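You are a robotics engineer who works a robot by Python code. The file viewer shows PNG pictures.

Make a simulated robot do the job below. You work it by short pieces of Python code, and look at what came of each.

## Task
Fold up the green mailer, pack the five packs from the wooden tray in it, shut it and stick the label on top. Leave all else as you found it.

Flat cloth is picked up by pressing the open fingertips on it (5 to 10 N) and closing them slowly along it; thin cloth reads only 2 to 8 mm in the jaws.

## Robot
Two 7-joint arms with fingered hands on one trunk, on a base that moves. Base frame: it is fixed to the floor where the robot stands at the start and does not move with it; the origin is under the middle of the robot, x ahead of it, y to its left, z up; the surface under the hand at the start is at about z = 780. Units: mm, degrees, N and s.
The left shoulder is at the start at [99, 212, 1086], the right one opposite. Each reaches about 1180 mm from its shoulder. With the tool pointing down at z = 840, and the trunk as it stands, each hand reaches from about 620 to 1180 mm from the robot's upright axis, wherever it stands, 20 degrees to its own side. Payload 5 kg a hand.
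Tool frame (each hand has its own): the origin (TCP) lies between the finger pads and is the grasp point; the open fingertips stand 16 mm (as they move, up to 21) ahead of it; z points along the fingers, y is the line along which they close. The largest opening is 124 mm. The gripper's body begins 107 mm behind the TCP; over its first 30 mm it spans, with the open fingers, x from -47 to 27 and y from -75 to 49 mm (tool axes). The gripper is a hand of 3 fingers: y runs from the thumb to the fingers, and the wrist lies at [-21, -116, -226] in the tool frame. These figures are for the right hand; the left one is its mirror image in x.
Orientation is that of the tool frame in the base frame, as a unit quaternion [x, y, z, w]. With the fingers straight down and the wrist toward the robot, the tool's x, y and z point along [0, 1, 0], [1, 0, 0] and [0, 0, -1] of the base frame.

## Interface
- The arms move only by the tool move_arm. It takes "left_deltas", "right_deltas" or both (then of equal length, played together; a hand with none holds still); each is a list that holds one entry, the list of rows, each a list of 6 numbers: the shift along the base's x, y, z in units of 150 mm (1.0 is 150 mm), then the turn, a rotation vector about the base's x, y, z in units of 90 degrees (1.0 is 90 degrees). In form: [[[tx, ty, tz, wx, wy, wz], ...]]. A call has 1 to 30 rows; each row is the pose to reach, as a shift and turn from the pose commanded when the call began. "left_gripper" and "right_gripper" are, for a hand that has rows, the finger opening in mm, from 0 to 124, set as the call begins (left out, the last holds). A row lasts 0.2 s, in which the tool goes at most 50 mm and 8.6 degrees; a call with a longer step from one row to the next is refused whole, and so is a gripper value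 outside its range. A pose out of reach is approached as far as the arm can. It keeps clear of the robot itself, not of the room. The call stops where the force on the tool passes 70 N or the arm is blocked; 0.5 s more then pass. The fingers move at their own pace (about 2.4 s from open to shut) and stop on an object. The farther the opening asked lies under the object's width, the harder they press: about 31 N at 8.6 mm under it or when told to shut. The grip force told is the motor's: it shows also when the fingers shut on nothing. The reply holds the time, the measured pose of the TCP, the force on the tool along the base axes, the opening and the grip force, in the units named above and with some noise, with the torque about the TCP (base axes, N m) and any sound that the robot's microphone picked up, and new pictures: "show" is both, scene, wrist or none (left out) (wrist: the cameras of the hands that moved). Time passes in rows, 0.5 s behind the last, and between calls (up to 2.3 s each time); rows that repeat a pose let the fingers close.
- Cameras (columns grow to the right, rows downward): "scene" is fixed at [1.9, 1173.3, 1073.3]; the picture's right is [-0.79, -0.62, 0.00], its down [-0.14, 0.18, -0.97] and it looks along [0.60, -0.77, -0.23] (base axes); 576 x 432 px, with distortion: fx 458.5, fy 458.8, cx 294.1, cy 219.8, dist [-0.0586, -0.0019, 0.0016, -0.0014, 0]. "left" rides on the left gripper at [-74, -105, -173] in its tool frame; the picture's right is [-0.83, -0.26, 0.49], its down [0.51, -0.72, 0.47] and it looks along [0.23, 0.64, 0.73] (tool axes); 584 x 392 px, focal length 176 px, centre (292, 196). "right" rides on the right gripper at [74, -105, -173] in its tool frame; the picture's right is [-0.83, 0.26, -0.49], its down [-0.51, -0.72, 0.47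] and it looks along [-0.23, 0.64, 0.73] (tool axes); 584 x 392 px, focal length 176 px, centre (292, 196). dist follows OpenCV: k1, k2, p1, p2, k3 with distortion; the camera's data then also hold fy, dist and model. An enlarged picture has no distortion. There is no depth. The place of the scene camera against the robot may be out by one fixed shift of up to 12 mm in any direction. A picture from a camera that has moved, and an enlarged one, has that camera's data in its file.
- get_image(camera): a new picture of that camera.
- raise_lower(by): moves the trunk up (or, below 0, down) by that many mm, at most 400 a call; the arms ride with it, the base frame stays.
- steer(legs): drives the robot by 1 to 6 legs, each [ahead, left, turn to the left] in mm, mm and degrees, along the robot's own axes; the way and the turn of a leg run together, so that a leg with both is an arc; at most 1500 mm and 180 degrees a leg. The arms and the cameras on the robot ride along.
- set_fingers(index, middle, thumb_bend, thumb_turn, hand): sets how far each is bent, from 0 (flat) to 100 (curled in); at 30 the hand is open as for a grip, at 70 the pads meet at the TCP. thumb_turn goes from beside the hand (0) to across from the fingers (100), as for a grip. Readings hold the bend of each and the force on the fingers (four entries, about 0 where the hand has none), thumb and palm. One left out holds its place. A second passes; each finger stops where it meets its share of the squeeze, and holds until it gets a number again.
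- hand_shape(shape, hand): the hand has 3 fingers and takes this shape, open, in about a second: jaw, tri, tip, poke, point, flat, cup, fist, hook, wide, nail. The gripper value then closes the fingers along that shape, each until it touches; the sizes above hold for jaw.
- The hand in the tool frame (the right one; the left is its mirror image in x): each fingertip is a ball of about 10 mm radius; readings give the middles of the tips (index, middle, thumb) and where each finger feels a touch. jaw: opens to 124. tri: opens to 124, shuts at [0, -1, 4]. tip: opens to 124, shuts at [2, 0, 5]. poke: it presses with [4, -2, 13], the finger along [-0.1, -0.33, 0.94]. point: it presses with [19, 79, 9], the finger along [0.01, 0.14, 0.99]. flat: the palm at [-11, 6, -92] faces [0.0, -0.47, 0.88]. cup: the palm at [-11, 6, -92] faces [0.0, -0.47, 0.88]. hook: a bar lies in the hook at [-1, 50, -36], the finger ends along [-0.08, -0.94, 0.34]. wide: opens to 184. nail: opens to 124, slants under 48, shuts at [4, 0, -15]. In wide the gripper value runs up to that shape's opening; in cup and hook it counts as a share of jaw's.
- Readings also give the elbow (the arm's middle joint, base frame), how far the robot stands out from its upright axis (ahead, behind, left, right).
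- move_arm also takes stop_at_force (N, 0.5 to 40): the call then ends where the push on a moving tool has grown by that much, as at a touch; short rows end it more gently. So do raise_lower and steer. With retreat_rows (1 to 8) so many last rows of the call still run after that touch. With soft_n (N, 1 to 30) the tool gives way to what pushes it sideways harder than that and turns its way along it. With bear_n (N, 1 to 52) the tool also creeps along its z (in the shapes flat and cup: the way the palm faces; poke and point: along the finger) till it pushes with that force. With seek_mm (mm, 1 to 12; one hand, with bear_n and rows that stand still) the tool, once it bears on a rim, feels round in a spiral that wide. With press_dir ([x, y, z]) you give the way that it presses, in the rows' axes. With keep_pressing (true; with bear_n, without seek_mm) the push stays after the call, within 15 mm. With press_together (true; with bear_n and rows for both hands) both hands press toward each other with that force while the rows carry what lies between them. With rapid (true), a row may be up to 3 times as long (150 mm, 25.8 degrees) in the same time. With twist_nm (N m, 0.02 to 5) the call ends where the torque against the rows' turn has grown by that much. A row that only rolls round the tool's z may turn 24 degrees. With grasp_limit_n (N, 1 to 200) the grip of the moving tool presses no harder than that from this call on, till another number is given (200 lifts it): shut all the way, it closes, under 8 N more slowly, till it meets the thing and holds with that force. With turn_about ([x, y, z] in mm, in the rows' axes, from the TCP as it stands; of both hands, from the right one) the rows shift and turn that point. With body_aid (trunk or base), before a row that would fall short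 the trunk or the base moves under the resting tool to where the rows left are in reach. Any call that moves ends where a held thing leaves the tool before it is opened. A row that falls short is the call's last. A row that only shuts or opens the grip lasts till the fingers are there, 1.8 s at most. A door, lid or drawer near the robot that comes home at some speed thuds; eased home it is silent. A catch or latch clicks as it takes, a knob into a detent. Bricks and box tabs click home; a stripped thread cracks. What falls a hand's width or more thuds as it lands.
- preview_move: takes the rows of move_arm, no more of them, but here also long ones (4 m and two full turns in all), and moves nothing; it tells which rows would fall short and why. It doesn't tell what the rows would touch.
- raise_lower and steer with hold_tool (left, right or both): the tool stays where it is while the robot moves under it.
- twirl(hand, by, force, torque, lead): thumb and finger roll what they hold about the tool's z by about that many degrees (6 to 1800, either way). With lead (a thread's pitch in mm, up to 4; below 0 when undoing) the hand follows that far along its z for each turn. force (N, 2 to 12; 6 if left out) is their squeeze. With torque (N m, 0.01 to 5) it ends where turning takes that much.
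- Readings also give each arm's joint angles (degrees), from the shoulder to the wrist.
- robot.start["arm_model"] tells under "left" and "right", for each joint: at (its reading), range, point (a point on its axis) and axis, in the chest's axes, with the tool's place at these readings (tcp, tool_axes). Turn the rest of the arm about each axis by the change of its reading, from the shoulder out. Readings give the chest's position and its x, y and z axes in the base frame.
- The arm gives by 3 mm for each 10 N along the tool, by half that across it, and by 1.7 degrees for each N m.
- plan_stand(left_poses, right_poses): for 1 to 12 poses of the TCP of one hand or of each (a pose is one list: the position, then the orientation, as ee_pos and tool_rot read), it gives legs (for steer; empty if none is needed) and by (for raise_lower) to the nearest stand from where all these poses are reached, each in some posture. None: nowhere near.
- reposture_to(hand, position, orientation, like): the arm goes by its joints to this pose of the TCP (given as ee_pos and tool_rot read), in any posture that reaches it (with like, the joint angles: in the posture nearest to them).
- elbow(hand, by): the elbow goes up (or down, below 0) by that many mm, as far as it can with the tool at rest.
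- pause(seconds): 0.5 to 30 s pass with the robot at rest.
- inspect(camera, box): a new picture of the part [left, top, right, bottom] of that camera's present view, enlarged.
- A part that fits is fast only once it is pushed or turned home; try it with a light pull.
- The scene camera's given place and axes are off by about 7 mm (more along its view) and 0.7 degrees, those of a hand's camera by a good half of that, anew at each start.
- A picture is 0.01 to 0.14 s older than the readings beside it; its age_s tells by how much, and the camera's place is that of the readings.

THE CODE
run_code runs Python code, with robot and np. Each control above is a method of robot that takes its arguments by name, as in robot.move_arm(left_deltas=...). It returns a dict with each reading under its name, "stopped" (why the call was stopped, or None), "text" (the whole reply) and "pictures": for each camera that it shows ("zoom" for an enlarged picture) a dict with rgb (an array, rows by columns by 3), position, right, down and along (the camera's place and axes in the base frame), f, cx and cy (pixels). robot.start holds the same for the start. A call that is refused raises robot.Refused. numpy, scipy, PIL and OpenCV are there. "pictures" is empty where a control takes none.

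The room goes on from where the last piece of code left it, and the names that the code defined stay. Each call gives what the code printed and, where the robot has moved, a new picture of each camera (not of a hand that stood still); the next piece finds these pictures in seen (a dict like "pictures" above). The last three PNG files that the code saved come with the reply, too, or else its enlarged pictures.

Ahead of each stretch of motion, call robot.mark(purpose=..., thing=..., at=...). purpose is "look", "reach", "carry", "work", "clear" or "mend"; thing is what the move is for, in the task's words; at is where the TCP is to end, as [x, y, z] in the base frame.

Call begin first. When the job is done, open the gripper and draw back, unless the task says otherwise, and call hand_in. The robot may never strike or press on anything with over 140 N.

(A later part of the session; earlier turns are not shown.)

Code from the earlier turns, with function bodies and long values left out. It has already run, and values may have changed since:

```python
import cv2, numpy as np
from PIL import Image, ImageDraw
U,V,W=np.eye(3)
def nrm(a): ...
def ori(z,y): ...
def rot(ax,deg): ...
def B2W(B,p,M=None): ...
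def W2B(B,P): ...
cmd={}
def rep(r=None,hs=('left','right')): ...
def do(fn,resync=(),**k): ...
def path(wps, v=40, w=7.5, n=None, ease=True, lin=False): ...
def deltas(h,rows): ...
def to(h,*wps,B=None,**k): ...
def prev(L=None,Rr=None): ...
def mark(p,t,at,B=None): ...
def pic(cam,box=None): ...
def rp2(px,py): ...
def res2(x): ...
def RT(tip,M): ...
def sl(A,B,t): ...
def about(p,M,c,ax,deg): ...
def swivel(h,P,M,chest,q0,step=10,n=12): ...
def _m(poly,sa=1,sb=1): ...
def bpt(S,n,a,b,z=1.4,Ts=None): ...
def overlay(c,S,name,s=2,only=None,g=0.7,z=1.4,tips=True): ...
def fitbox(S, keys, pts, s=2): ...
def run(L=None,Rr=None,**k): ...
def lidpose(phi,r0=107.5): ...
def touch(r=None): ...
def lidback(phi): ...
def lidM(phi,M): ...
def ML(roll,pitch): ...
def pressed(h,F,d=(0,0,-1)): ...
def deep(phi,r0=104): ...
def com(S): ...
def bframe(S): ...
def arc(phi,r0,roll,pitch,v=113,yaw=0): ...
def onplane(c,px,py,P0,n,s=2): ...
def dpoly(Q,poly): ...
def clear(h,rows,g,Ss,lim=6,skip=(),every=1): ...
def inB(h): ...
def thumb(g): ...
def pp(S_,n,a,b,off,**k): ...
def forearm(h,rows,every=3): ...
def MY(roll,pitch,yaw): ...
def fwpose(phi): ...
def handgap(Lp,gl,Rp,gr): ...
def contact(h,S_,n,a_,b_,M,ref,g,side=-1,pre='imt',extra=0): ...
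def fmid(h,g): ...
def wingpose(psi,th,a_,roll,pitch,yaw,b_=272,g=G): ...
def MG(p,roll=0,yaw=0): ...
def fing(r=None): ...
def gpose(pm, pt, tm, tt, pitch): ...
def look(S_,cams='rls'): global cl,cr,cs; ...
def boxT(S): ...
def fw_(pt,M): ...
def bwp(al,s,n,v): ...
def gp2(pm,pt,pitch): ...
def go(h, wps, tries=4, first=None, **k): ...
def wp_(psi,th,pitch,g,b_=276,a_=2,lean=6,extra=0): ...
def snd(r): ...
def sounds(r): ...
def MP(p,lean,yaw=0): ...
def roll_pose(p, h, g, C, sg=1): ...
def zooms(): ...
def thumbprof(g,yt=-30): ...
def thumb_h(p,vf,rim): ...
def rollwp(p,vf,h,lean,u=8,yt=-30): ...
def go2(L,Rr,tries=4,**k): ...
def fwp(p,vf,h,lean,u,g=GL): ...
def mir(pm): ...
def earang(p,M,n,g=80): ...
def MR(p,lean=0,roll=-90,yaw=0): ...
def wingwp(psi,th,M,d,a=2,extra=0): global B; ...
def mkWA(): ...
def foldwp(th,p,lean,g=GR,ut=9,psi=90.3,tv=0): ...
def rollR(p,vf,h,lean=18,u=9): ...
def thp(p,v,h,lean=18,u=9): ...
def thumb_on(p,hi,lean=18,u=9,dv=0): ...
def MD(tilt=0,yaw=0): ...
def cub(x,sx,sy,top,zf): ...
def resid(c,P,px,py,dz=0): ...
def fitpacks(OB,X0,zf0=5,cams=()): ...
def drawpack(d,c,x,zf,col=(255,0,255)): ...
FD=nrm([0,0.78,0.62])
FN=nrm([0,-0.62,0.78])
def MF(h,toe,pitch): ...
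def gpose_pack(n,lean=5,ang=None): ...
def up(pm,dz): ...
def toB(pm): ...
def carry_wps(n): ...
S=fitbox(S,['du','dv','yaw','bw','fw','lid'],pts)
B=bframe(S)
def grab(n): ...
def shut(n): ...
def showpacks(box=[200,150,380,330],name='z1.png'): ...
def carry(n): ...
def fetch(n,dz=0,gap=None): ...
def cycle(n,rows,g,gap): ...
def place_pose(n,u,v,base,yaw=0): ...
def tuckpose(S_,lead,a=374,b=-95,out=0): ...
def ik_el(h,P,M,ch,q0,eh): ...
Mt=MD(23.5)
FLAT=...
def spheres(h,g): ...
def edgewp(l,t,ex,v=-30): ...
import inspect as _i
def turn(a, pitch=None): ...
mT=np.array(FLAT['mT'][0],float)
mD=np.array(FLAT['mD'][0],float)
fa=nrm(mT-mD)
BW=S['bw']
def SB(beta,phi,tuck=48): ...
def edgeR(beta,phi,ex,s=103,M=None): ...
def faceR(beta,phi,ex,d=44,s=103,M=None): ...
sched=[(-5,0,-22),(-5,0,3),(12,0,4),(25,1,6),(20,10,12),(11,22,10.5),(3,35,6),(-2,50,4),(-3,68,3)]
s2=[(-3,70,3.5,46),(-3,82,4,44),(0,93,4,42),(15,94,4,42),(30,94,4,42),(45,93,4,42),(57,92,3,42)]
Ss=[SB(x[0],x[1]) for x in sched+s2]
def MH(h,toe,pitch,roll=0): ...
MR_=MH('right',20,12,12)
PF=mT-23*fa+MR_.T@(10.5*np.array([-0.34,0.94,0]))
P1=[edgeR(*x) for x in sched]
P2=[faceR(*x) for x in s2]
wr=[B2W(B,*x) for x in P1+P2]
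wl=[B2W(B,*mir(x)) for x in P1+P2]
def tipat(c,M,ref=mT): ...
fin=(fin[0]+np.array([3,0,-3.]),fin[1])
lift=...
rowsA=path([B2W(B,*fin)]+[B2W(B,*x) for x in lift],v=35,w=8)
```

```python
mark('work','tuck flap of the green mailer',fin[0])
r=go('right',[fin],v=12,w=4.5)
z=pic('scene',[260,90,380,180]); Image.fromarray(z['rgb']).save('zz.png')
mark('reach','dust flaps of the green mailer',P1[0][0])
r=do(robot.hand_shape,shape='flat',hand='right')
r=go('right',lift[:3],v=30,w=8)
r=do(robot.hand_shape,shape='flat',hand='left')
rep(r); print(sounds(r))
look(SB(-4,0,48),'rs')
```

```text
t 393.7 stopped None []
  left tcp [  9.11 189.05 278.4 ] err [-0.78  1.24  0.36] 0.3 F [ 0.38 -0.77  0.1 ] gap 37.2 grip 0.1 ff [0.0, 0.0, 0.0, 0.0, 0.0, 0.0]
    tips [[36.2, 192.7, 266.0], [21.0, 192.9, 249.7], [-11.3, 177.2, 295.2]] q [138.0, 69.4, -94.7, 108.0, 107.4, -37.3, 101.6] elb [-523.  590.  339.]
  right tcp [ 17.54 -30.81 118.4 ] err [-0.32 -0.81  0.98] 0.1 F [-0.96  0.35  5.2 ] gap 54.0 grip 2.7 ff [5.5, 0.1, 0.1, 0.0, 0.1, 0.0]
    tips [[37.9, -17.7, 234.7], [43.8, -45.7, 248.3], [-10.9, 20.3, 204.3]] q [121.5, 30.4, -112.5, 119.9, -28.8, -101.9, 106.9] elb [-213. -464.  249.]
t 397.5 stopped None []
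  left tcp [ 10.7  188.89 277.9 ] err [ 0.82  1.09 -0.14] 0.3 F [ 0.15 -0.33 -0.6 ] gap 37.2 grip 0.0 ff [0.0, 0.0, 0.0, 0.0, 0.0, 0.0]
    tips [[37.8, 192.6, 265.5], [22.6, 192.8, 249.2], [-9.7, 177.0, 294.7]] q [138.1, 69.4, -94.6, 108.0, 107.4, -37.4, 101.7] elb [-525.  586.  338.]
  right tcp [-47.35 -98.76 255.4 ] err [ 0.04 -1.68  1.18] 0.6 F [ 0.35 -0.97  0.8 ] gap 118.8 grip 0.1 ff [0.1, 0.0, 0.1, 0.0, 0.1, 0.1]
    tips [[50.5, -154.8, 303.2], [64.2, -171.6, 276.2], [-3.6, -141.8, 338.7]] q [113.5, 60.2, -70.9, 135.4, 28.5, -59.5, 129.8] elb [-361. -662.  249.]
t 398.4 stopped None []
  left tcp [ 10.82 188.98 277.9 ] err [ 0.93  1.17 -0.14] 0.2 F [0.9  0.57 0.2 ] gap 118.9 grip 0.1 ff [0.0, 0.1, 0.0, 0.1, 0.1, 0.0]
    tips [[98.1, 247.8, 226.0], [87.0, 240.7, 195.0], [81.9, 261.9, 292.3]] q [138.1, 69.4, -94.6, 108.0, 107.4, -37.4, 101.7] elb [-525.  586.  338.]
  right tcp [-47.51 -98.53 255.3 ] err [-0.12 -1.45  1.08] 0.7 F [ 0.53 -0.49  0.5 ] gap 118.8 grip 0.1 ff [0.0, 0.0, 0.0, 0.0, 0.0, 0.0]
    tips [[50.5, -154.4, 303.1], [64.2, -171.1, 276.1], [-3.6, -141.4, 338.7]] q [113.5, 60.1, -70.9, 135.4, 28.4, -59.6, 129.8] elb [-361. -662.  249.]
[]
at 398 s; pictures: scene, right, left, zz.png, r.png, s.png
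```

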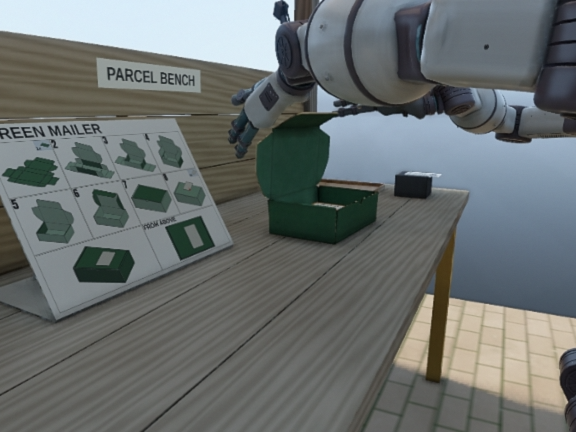

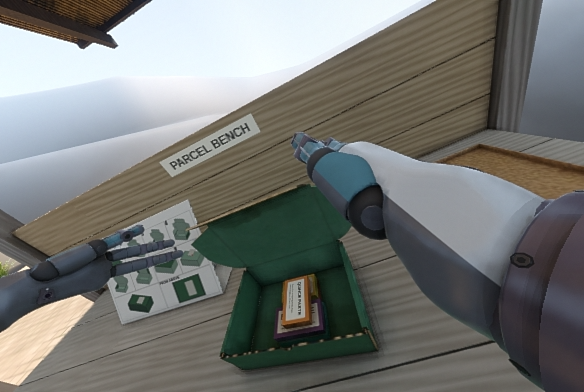

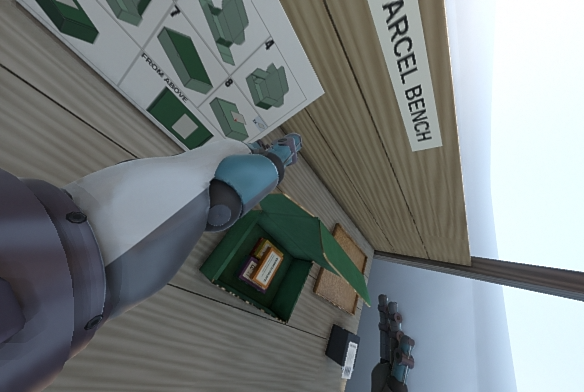

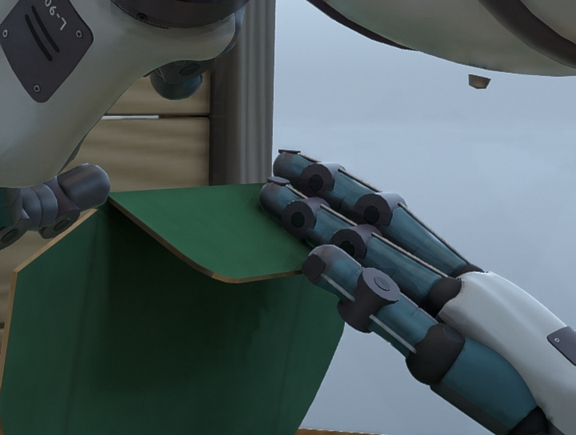

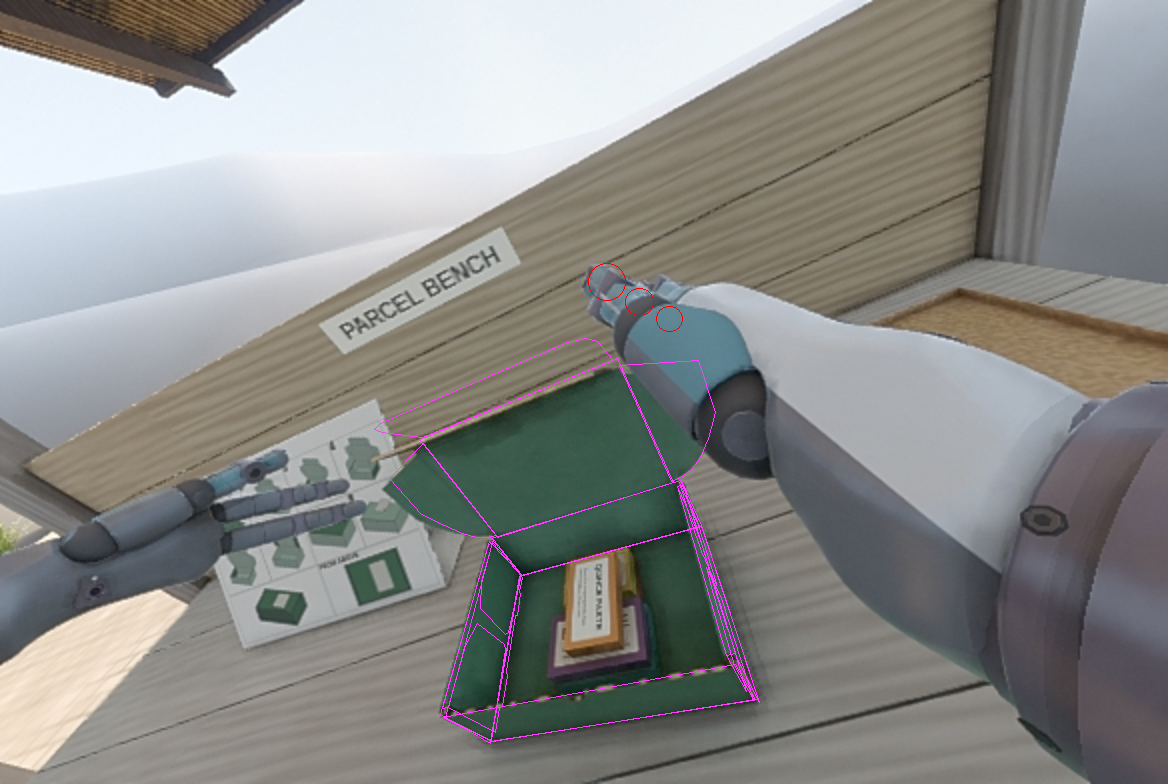

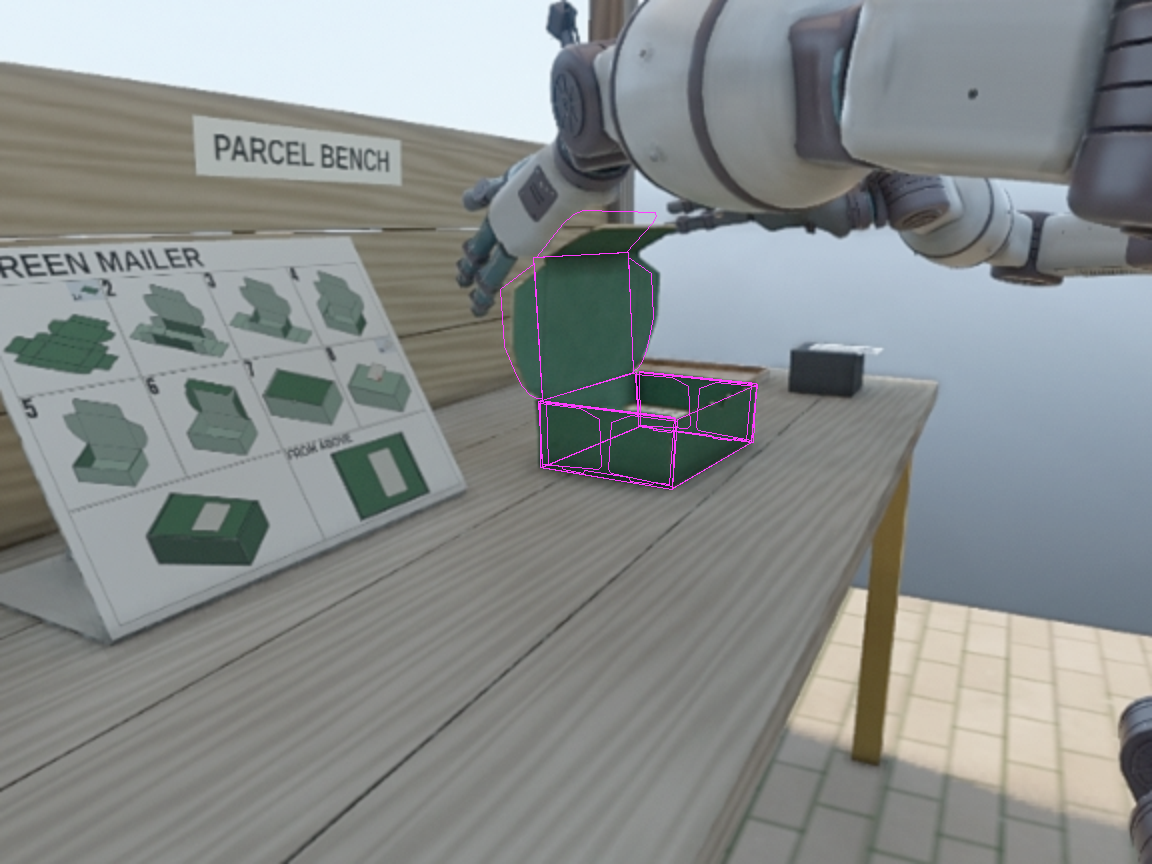

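```python
S2=SB(1,0,65)
za=pic('right',[180,160,390,300]); overlay(za,S2,'a.png')
zb=pic('left',[230,170,410,330]); overlay(zb,S2,'b.png')
zc=pic('scene',[230,95,390,215]); overlay(zc,S2,'c.png')
zdl=pic('left',[315,315,385,385])
```

```text
at 398 s; pictures: a.png, b.png, c.png
```

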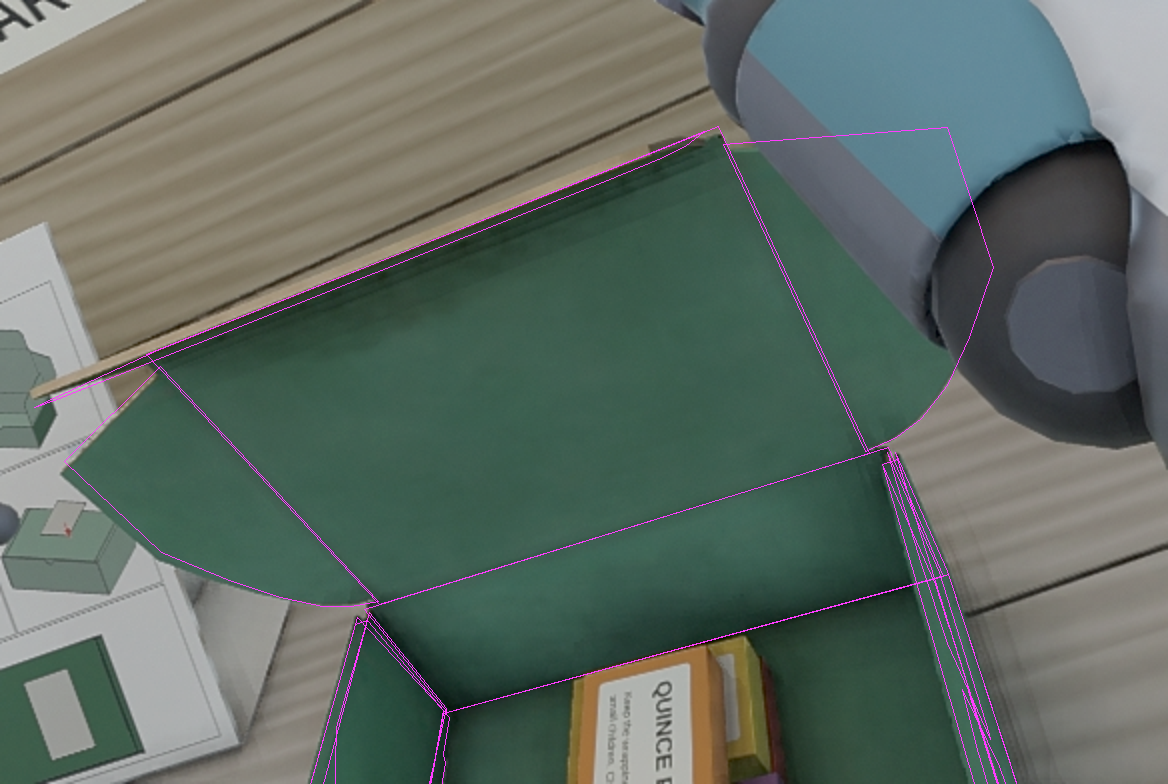

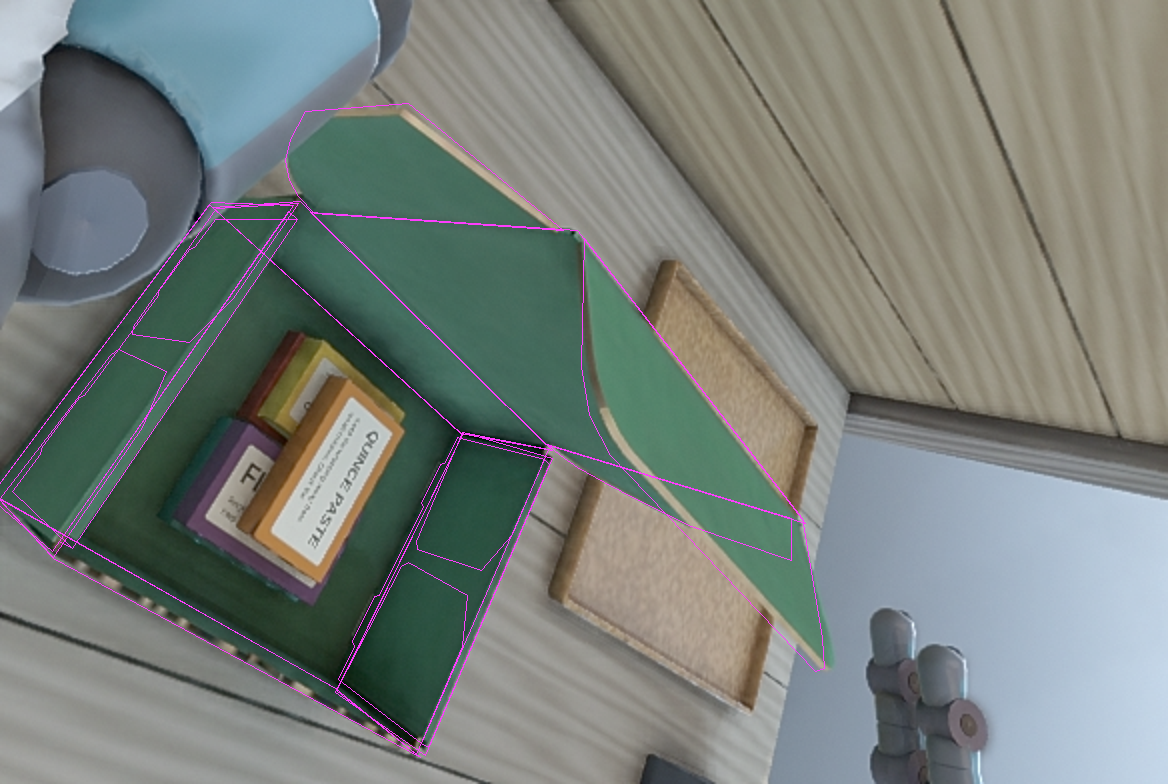

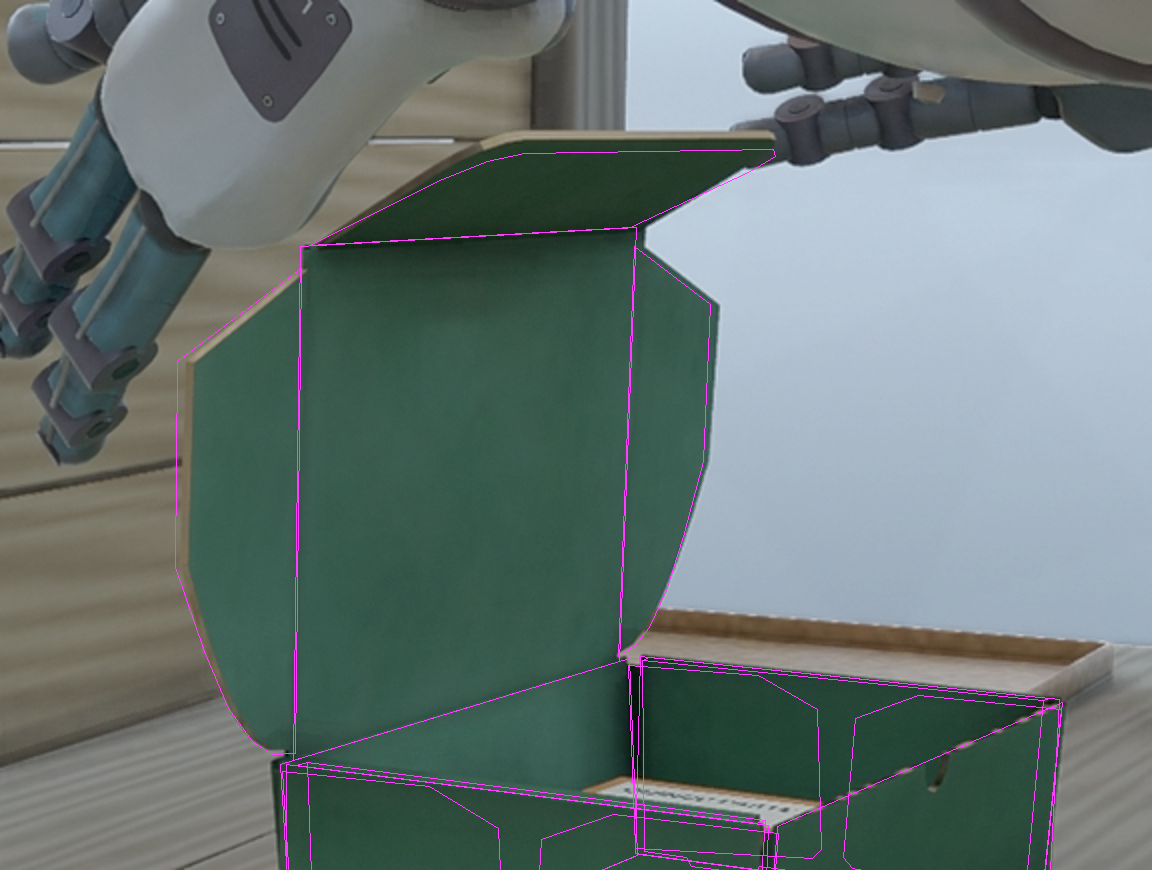

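```python
def SB(beta,phi,tuck=61): return dict(S,lid=beta+90-BW,dL=phi,dR=phi,tuck=tuck)
pre=edgeR(1.5,0,-20); tch=edgeR(1.5,0,2.5)
wR=[tipat((98,-210,210),MH('right',20,12,3)),pre,tch]
wL=[mir(edgeR(1.5,0,-40)),mir(pre),mir(tch)]
wL[0]=(wL[0][0]+[-8,0,8],sl(inB(cmd['left'])[1],wL[0][1],0.7) if False else wL[0][1])
rR=to('right',*wR[:2],v=28,w=7,n=8); rL=to('left',*wL[:2],v=28,w=7,n=8)
rR+=path([rR[-1],B2W(B,*tch)],n=4,ease=False); rL+=path([rL[-1],B2W(B,*mir(tch))],n=4,ease=False)
clear('right',rR,-1,SB(1.5,0),lim=12,every=1); clear('left',rL,-1,SB(1.5,0),lim=12,every=1)
forearm('right',rR,every=4); forearm('left',rL,every=4)
prev(rL,rR)
```

```text
0 [121. -78. 254.] 
1 [123. -92. 254.] 
2 [ 128. -103.  253.] 
3 [ 135. -111.  252.] 
4 [ 143. -117.  250.] 
5 [ 152. -121.  248.] 
6 [ 164. -122.  239.] 
7 [ 171. -122.  232.] 
8 [ 171. -116.  232.] dR:mD+11o
9 [ 172. -110.  232.] dR:mD+6o
10 [ 172. -105.  232.] dR:mD+1o
11 [172. -99. 232.] dR:mD-4o
0 [198. 209. 275.] card:iT-14
1 [195. 208. 268.] card:iT-14
2 [192. 205. 261.] card:iT-14
3 [191. 200. 254.] card:iT-14
4 [189. 195. 248.] card:iT-9
5 [187. 188. 241.] card:iT-3
6 [190. 174. 234.] card:iD+6
7 [193. 166. 232.] card:iD+12
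8 [193. 160. 232.] dL:mD+11o
9 [192. 154. 232.] dL:mD+6o
10 [192. 149. 232.] dL:mD+1o
11 [191. 143. 232.] dL:mD-4o
  forearm 0 145 0.0 [112, 61, -70, 135, 28, -57, 132] [-249, -616, 248]
  forearm 4 103 0.0 [93, 65, -54, 130, 30, -40, 142] [-299, -632, 190]
  forearm 8 56 0.0 [83, 60, -48, 126, 25, -35, 154] [-295, -614, 139]
  forearm 11 50 0.0 [84, 58, -48, 126, 23, -37, 154] [-282, -603, 130]
  forearm 0 187 0.0 [137, 70, -95, 109, 106, -34, 102] [-308, 650, 334]
  forearm 4 194 0.0 [123, 73, -89, 116, 74, -12, 121] [-327, 658, 290]
  forearm 8 144 0.0 [101, 68, -68, 117, 45, -14, 141] [-308, 644, 225]
  forearm 11 140 0.0 [99, 67, -66, 118, 42, -16, 143] [-299, 638, 214]
every row is in reach
left fingertips at the last pose, as now bent (base frame): [[709.0, 460.0, 994.0], [713.0, 450.0, 962.0], [663.0, 471.0, 1045.0]]
right fingertips at the last pose, as now bent (base frame): [[769.0, 92.0, 992.0], [774.0, 98.0, 959.0], [728.0, 70.0, 1039.0]]
at 398 s; pictures: scene
```

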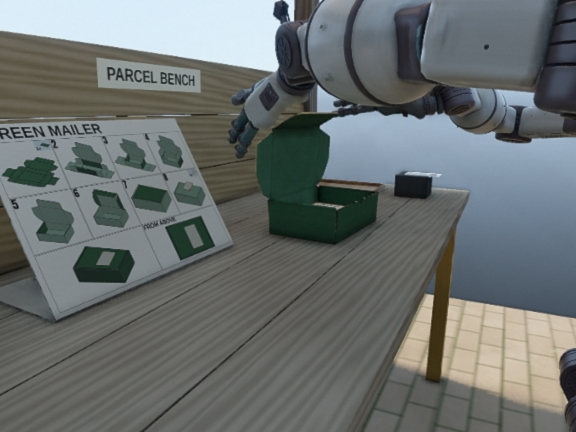

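```python
mark('reach','dust flaps of the green mailer',tch[0])
r=go2(rL,rR)
def tl(r): print([l for l in r['text'].split('\n') if '_touch' in l or '_bend' in l])
tl(r); print(sounds(r))
look(SB(1.5,0),'rls')
```

```text
t 401.4 stopped None []
  left tcp [  6.25 122.16 231.4 ] err [-1.    0.59 -0.39] 0.3 F [ 0.86 -0.34  0.1 ] gap 118.9 grip 0.0 ff [0.0, 0.0, 0.0, 0.0, 0.0, 0.0]
    tips [[105.9, 189.1, 211.6], [112.4, 184.0, 178.8], [62.6, 204.3, 259.6]] q [105.7, 67.6, -73.9, 117.8, 36.2, -13.9, 150.8] elb [-518.  580.  236.]
  right tcp [   7.76 -121.5   232.7 ] err [0.51 0.07 0.91] 0.6 F [-0.21 -0.07  0.2 ] gap 118.8 grip 0.0 ff [0.0, 0.5, 0.0, 0.0, 0.1, 0.0]
    tips [[108.5, -188.3, 212.8], [114.6, -184.7, 178.8], [64.3, -204.1, 259.2]] q [83.4, 57.9, -47.9, 126.1, 24.4, -36.5, 153.5] elb [-409. -657.  132.]
['left_bend: [0.0, 0.0, 70.0, 0.0]', 'right_bend: [0.0, 0.0, 70.0, 0.0]', 'right_touch: [-, [-16.9, 106.2, -35.8], -]']
["left joints allow a turn about the tool's z of: [360.0, -140.0]", "right joints allow a turn about the tool's z of: [140.0, -360.0]"]
at 401 s; pictures: scene, right, left, r.png, l.png, s.png
```

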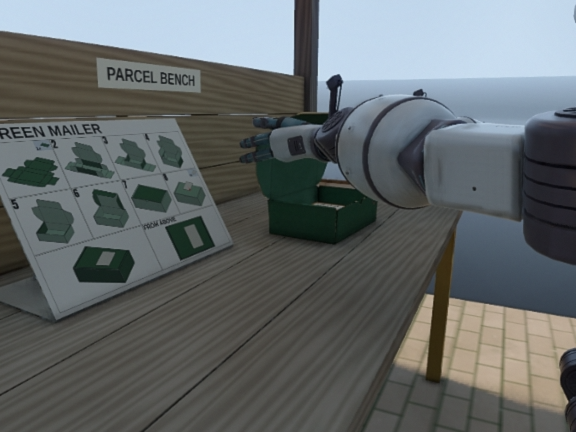

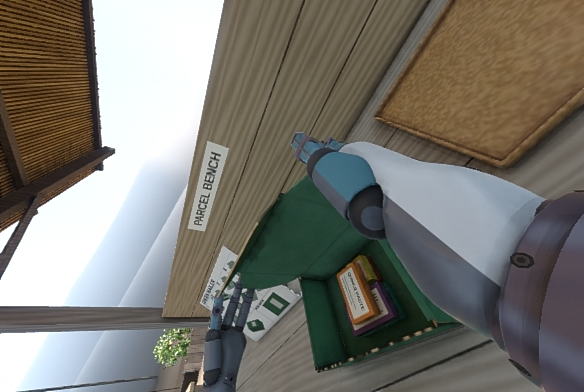

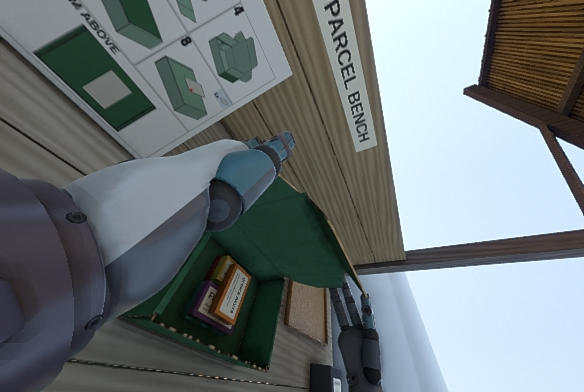

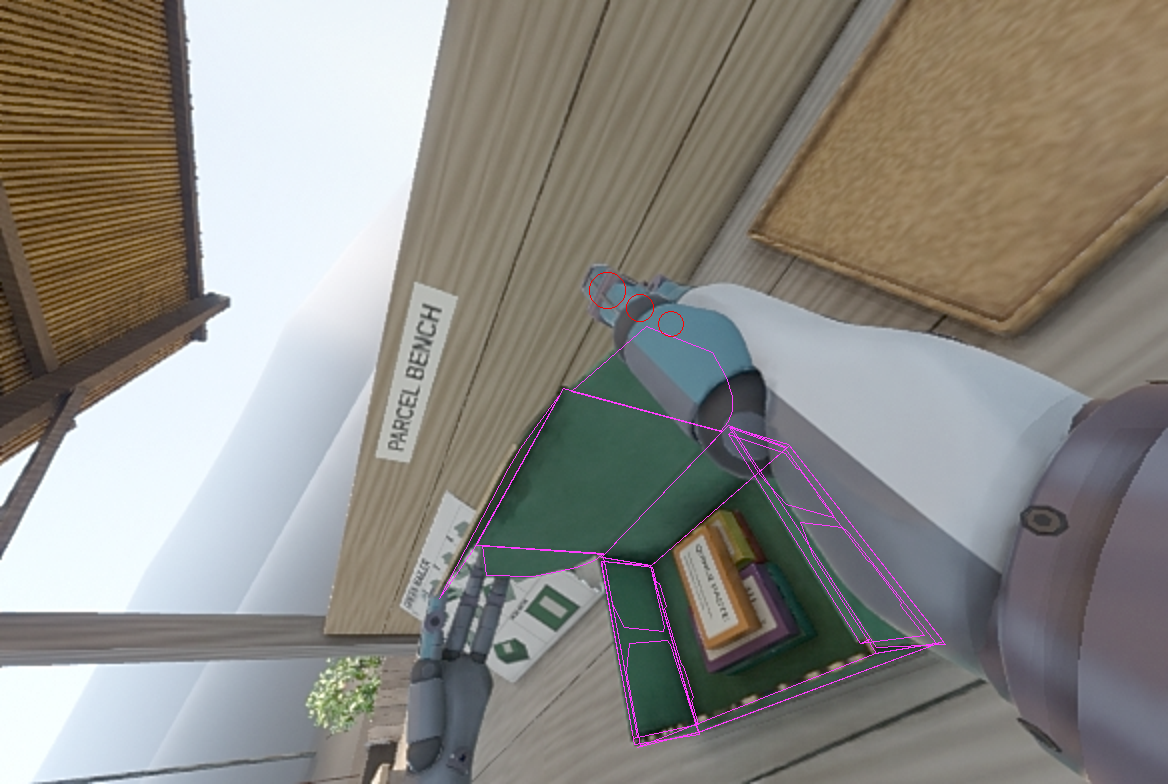

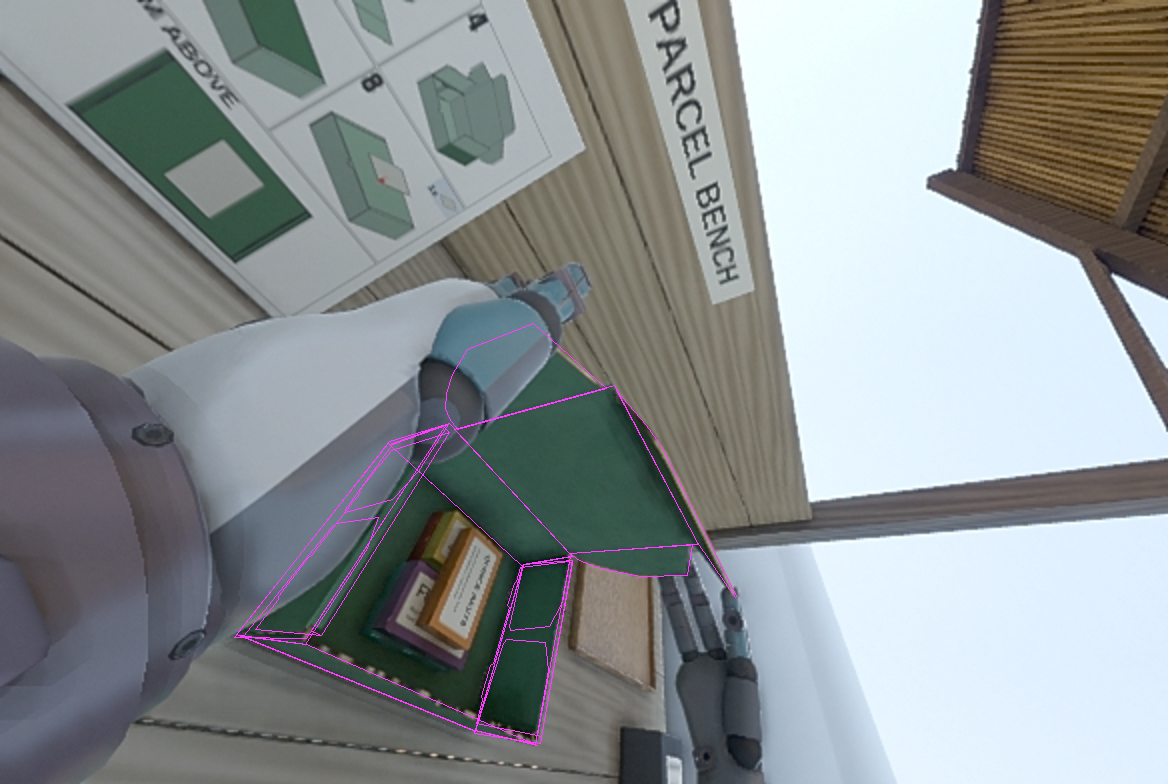

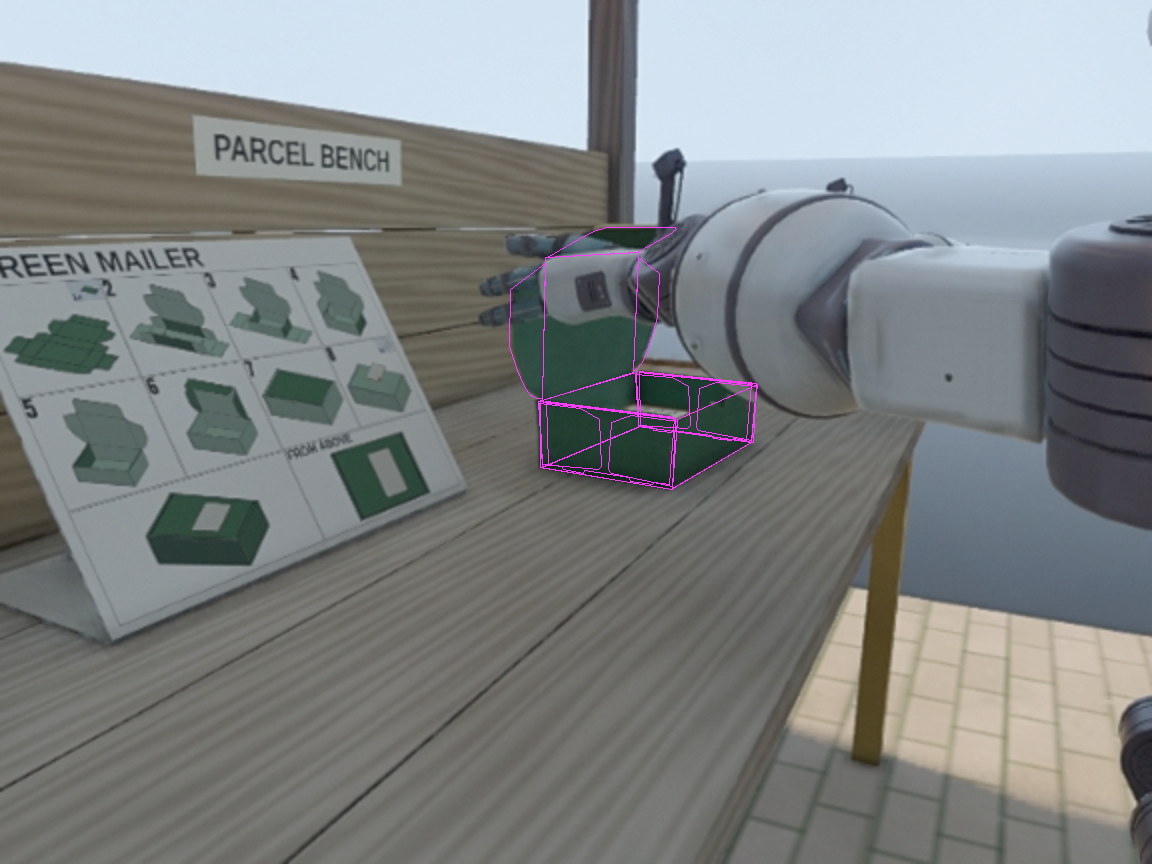

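```python
oR,oL=2.0,3.2
def both(fn,lst,**k):
    wR=[fn(x[0],x[1],x[2]+oR,*x[3:]) for x in lst]; wL=[mir(fn(x[0],x[1],x[2]+oL,*x[3:])) for x in lst]
    return wL,wR
wL,wR=both(edgeR,[(3,0,2.5),(12,0,3.5),(24,1,5)])
rR=to('right',*wR,v=12,n=6); rL=to('left',*wL,v=12,n=6)
mark('work','dust flaps of the green mailer',wR[-1][0])
r=go2(rL,rR); tl(r); print(sounds(r))
look(SB(24,1),'rls')
```

```text
t 403.1 stopped None []
  left tcp [-34.35 116.48 222.8 ] err [-1.18  0.59 -0.17] 0.5 F [0.1  2.52 0.3 ] gap 118.9 grip 0.0 ff [0.0, 2.2, 0.0, 0.0, 0.1, 0.1]
    tips [[65.1, 183.9, 203.7], [71.7, 179.1, 170.9], [21.6, 198.7, 251.7]] q [96.0, 70.1, -64.7, 123.8, 32.3, -16.9, 152.4] elb [-547.  587.  218.]
  right tcp [ -32.85 -118.38  223.9 ] err [ 0.31 -1.29  0.93] 0.4 F [ 1.5  -2.67  0.8 ] gap 118.8 grip 0.0 ff [0.0, 3.4, 0.0, 0.0, 0.0, 0.1]
    tips [[67.4, -186.2, 205.4], [72.6, -181.7, 170.9], [22.7, -201.3, 251.5]] q [74.5, 56.5, -39.7, 131.9, 22.9, -41.1, 150.8] elb [-432. -655.   96.]
['left_bend: [0.0, 0.0, 70.0, 0.0]', 'left_touch: [-, [18.0, 106.9, -36.8], -]', 'right_bend: [0.0, 0.0, 70.0, 0.0]', 'right_touch: [-, [-18.3, 107.6, -37.0], -]']
["left joints allow a turn about the tool's z of: [360.0, -140.0]", "right joints allow a turn about the tool's z of: [140.0, -360.0]"]
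at 403 s; pictures: scene, right, left, r.png, l.png, s.png
```

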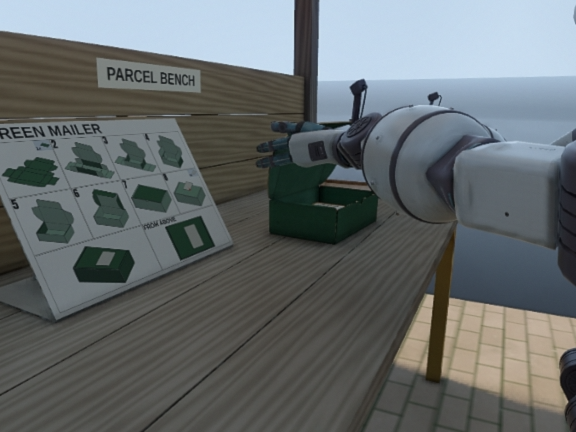

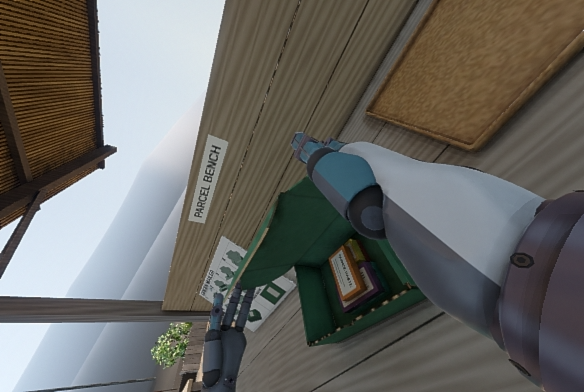

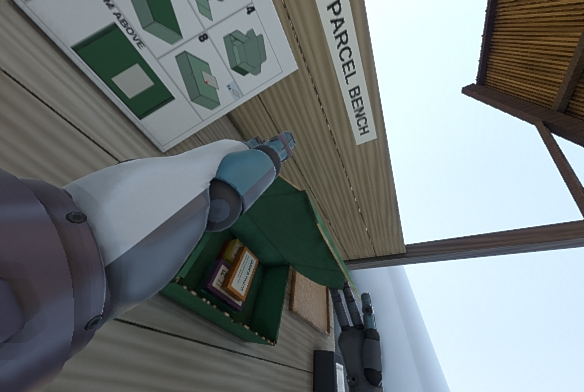

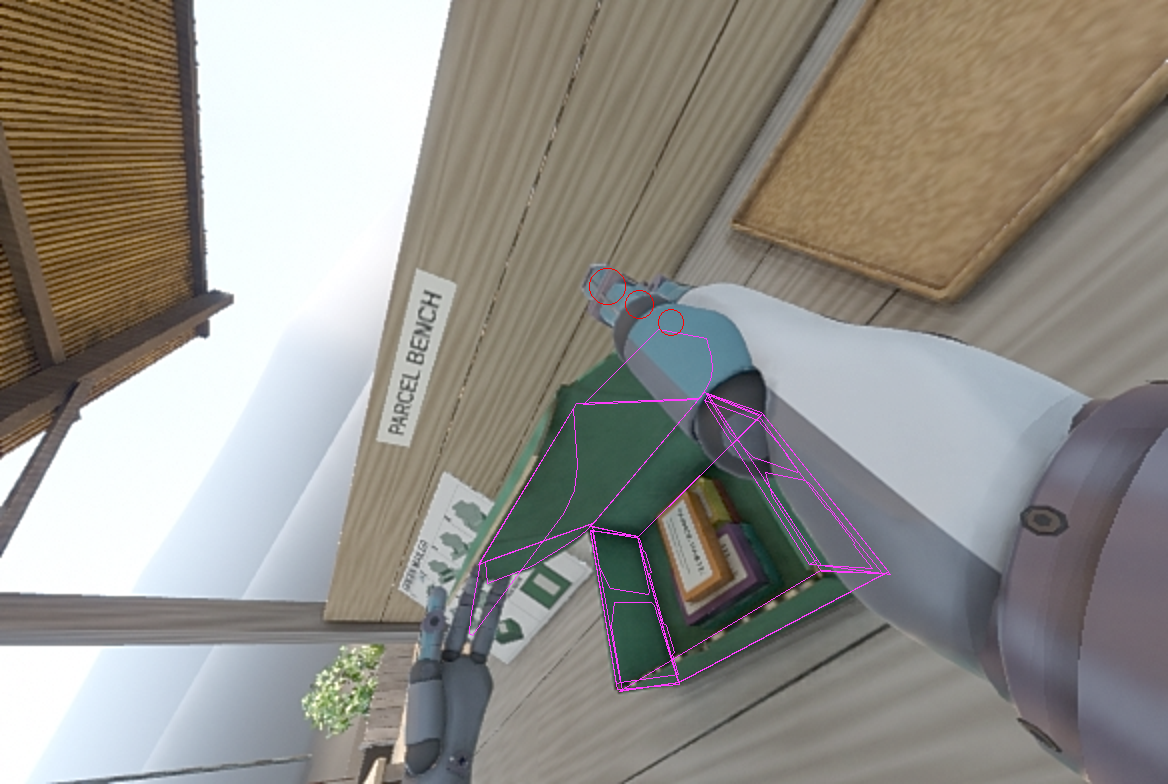

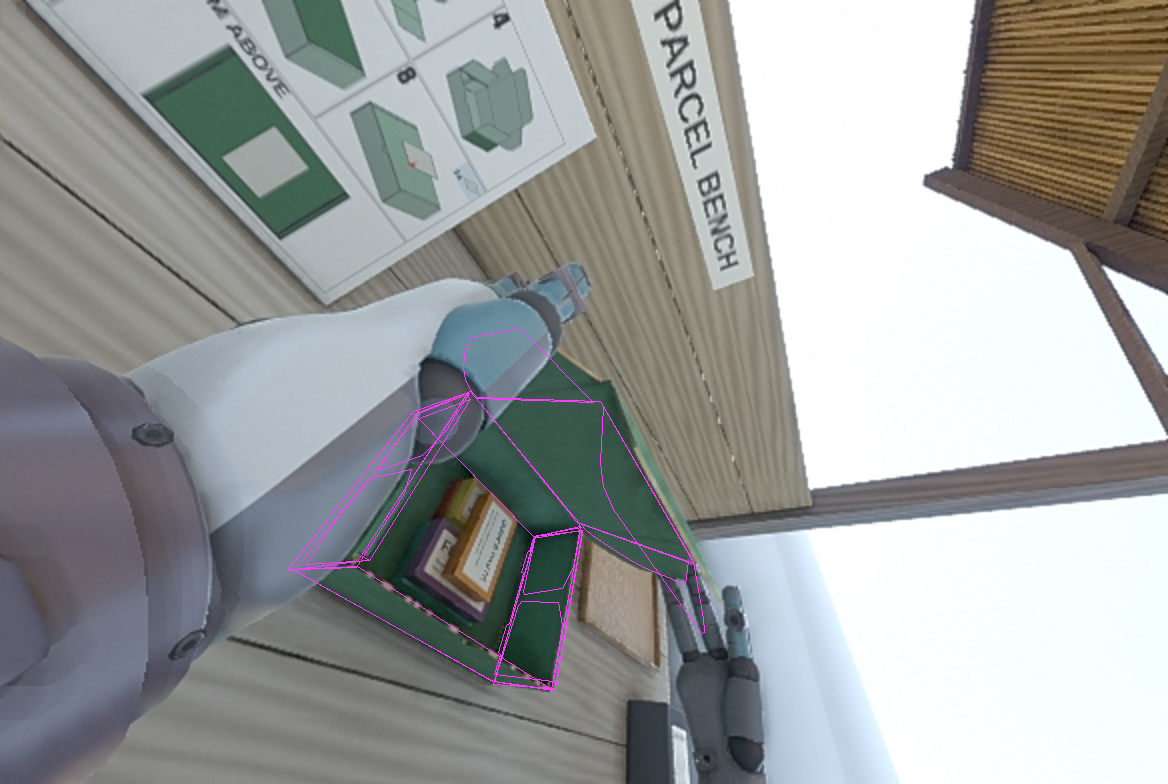

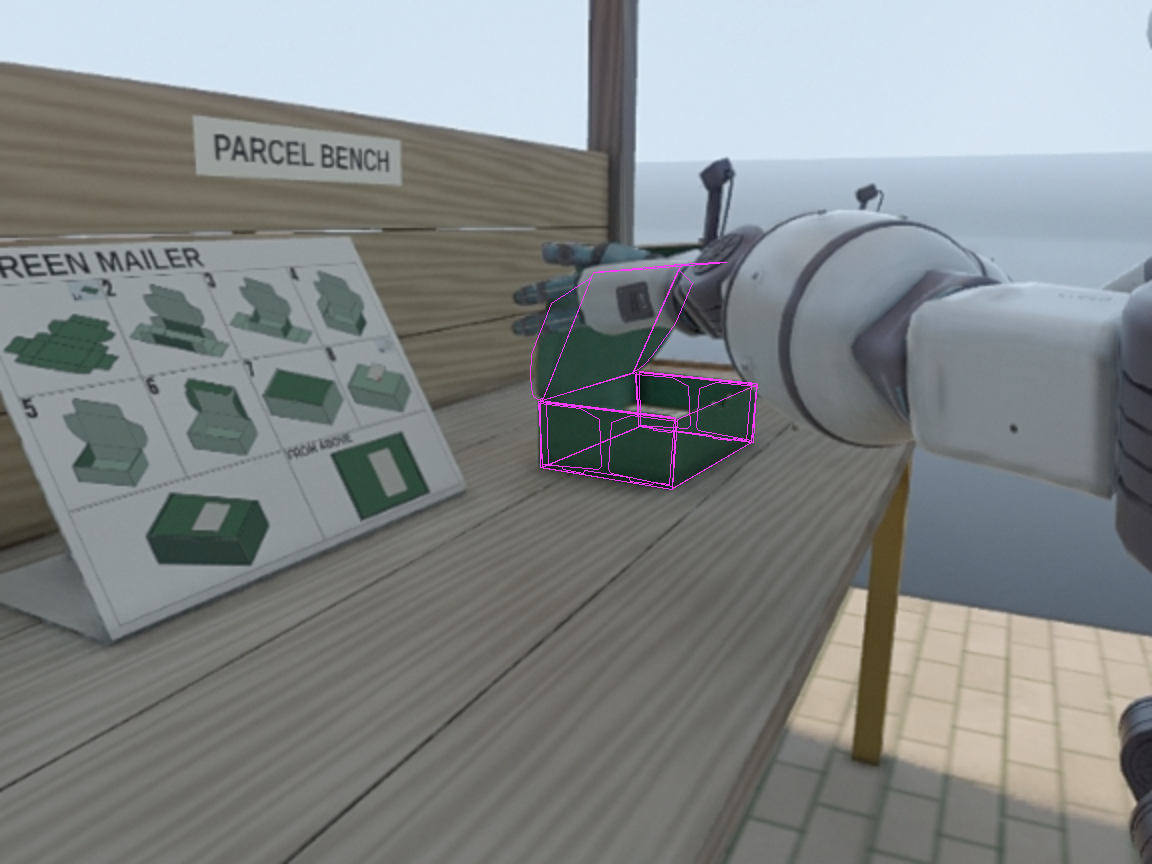

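```python
S2=SB(16,12)
za=pic('right',[200,160,440,350]); overlay(za,S2,'a.png')
zb=pic('left',[140,160,380,350]); overlay(zb,S2,'b.png')
zc=pic('scene',[240,110,390,230]); overlay(zc,S2,'c.png')
```

```text
at 403 s; pictures: a.png, b.png, c.png
```

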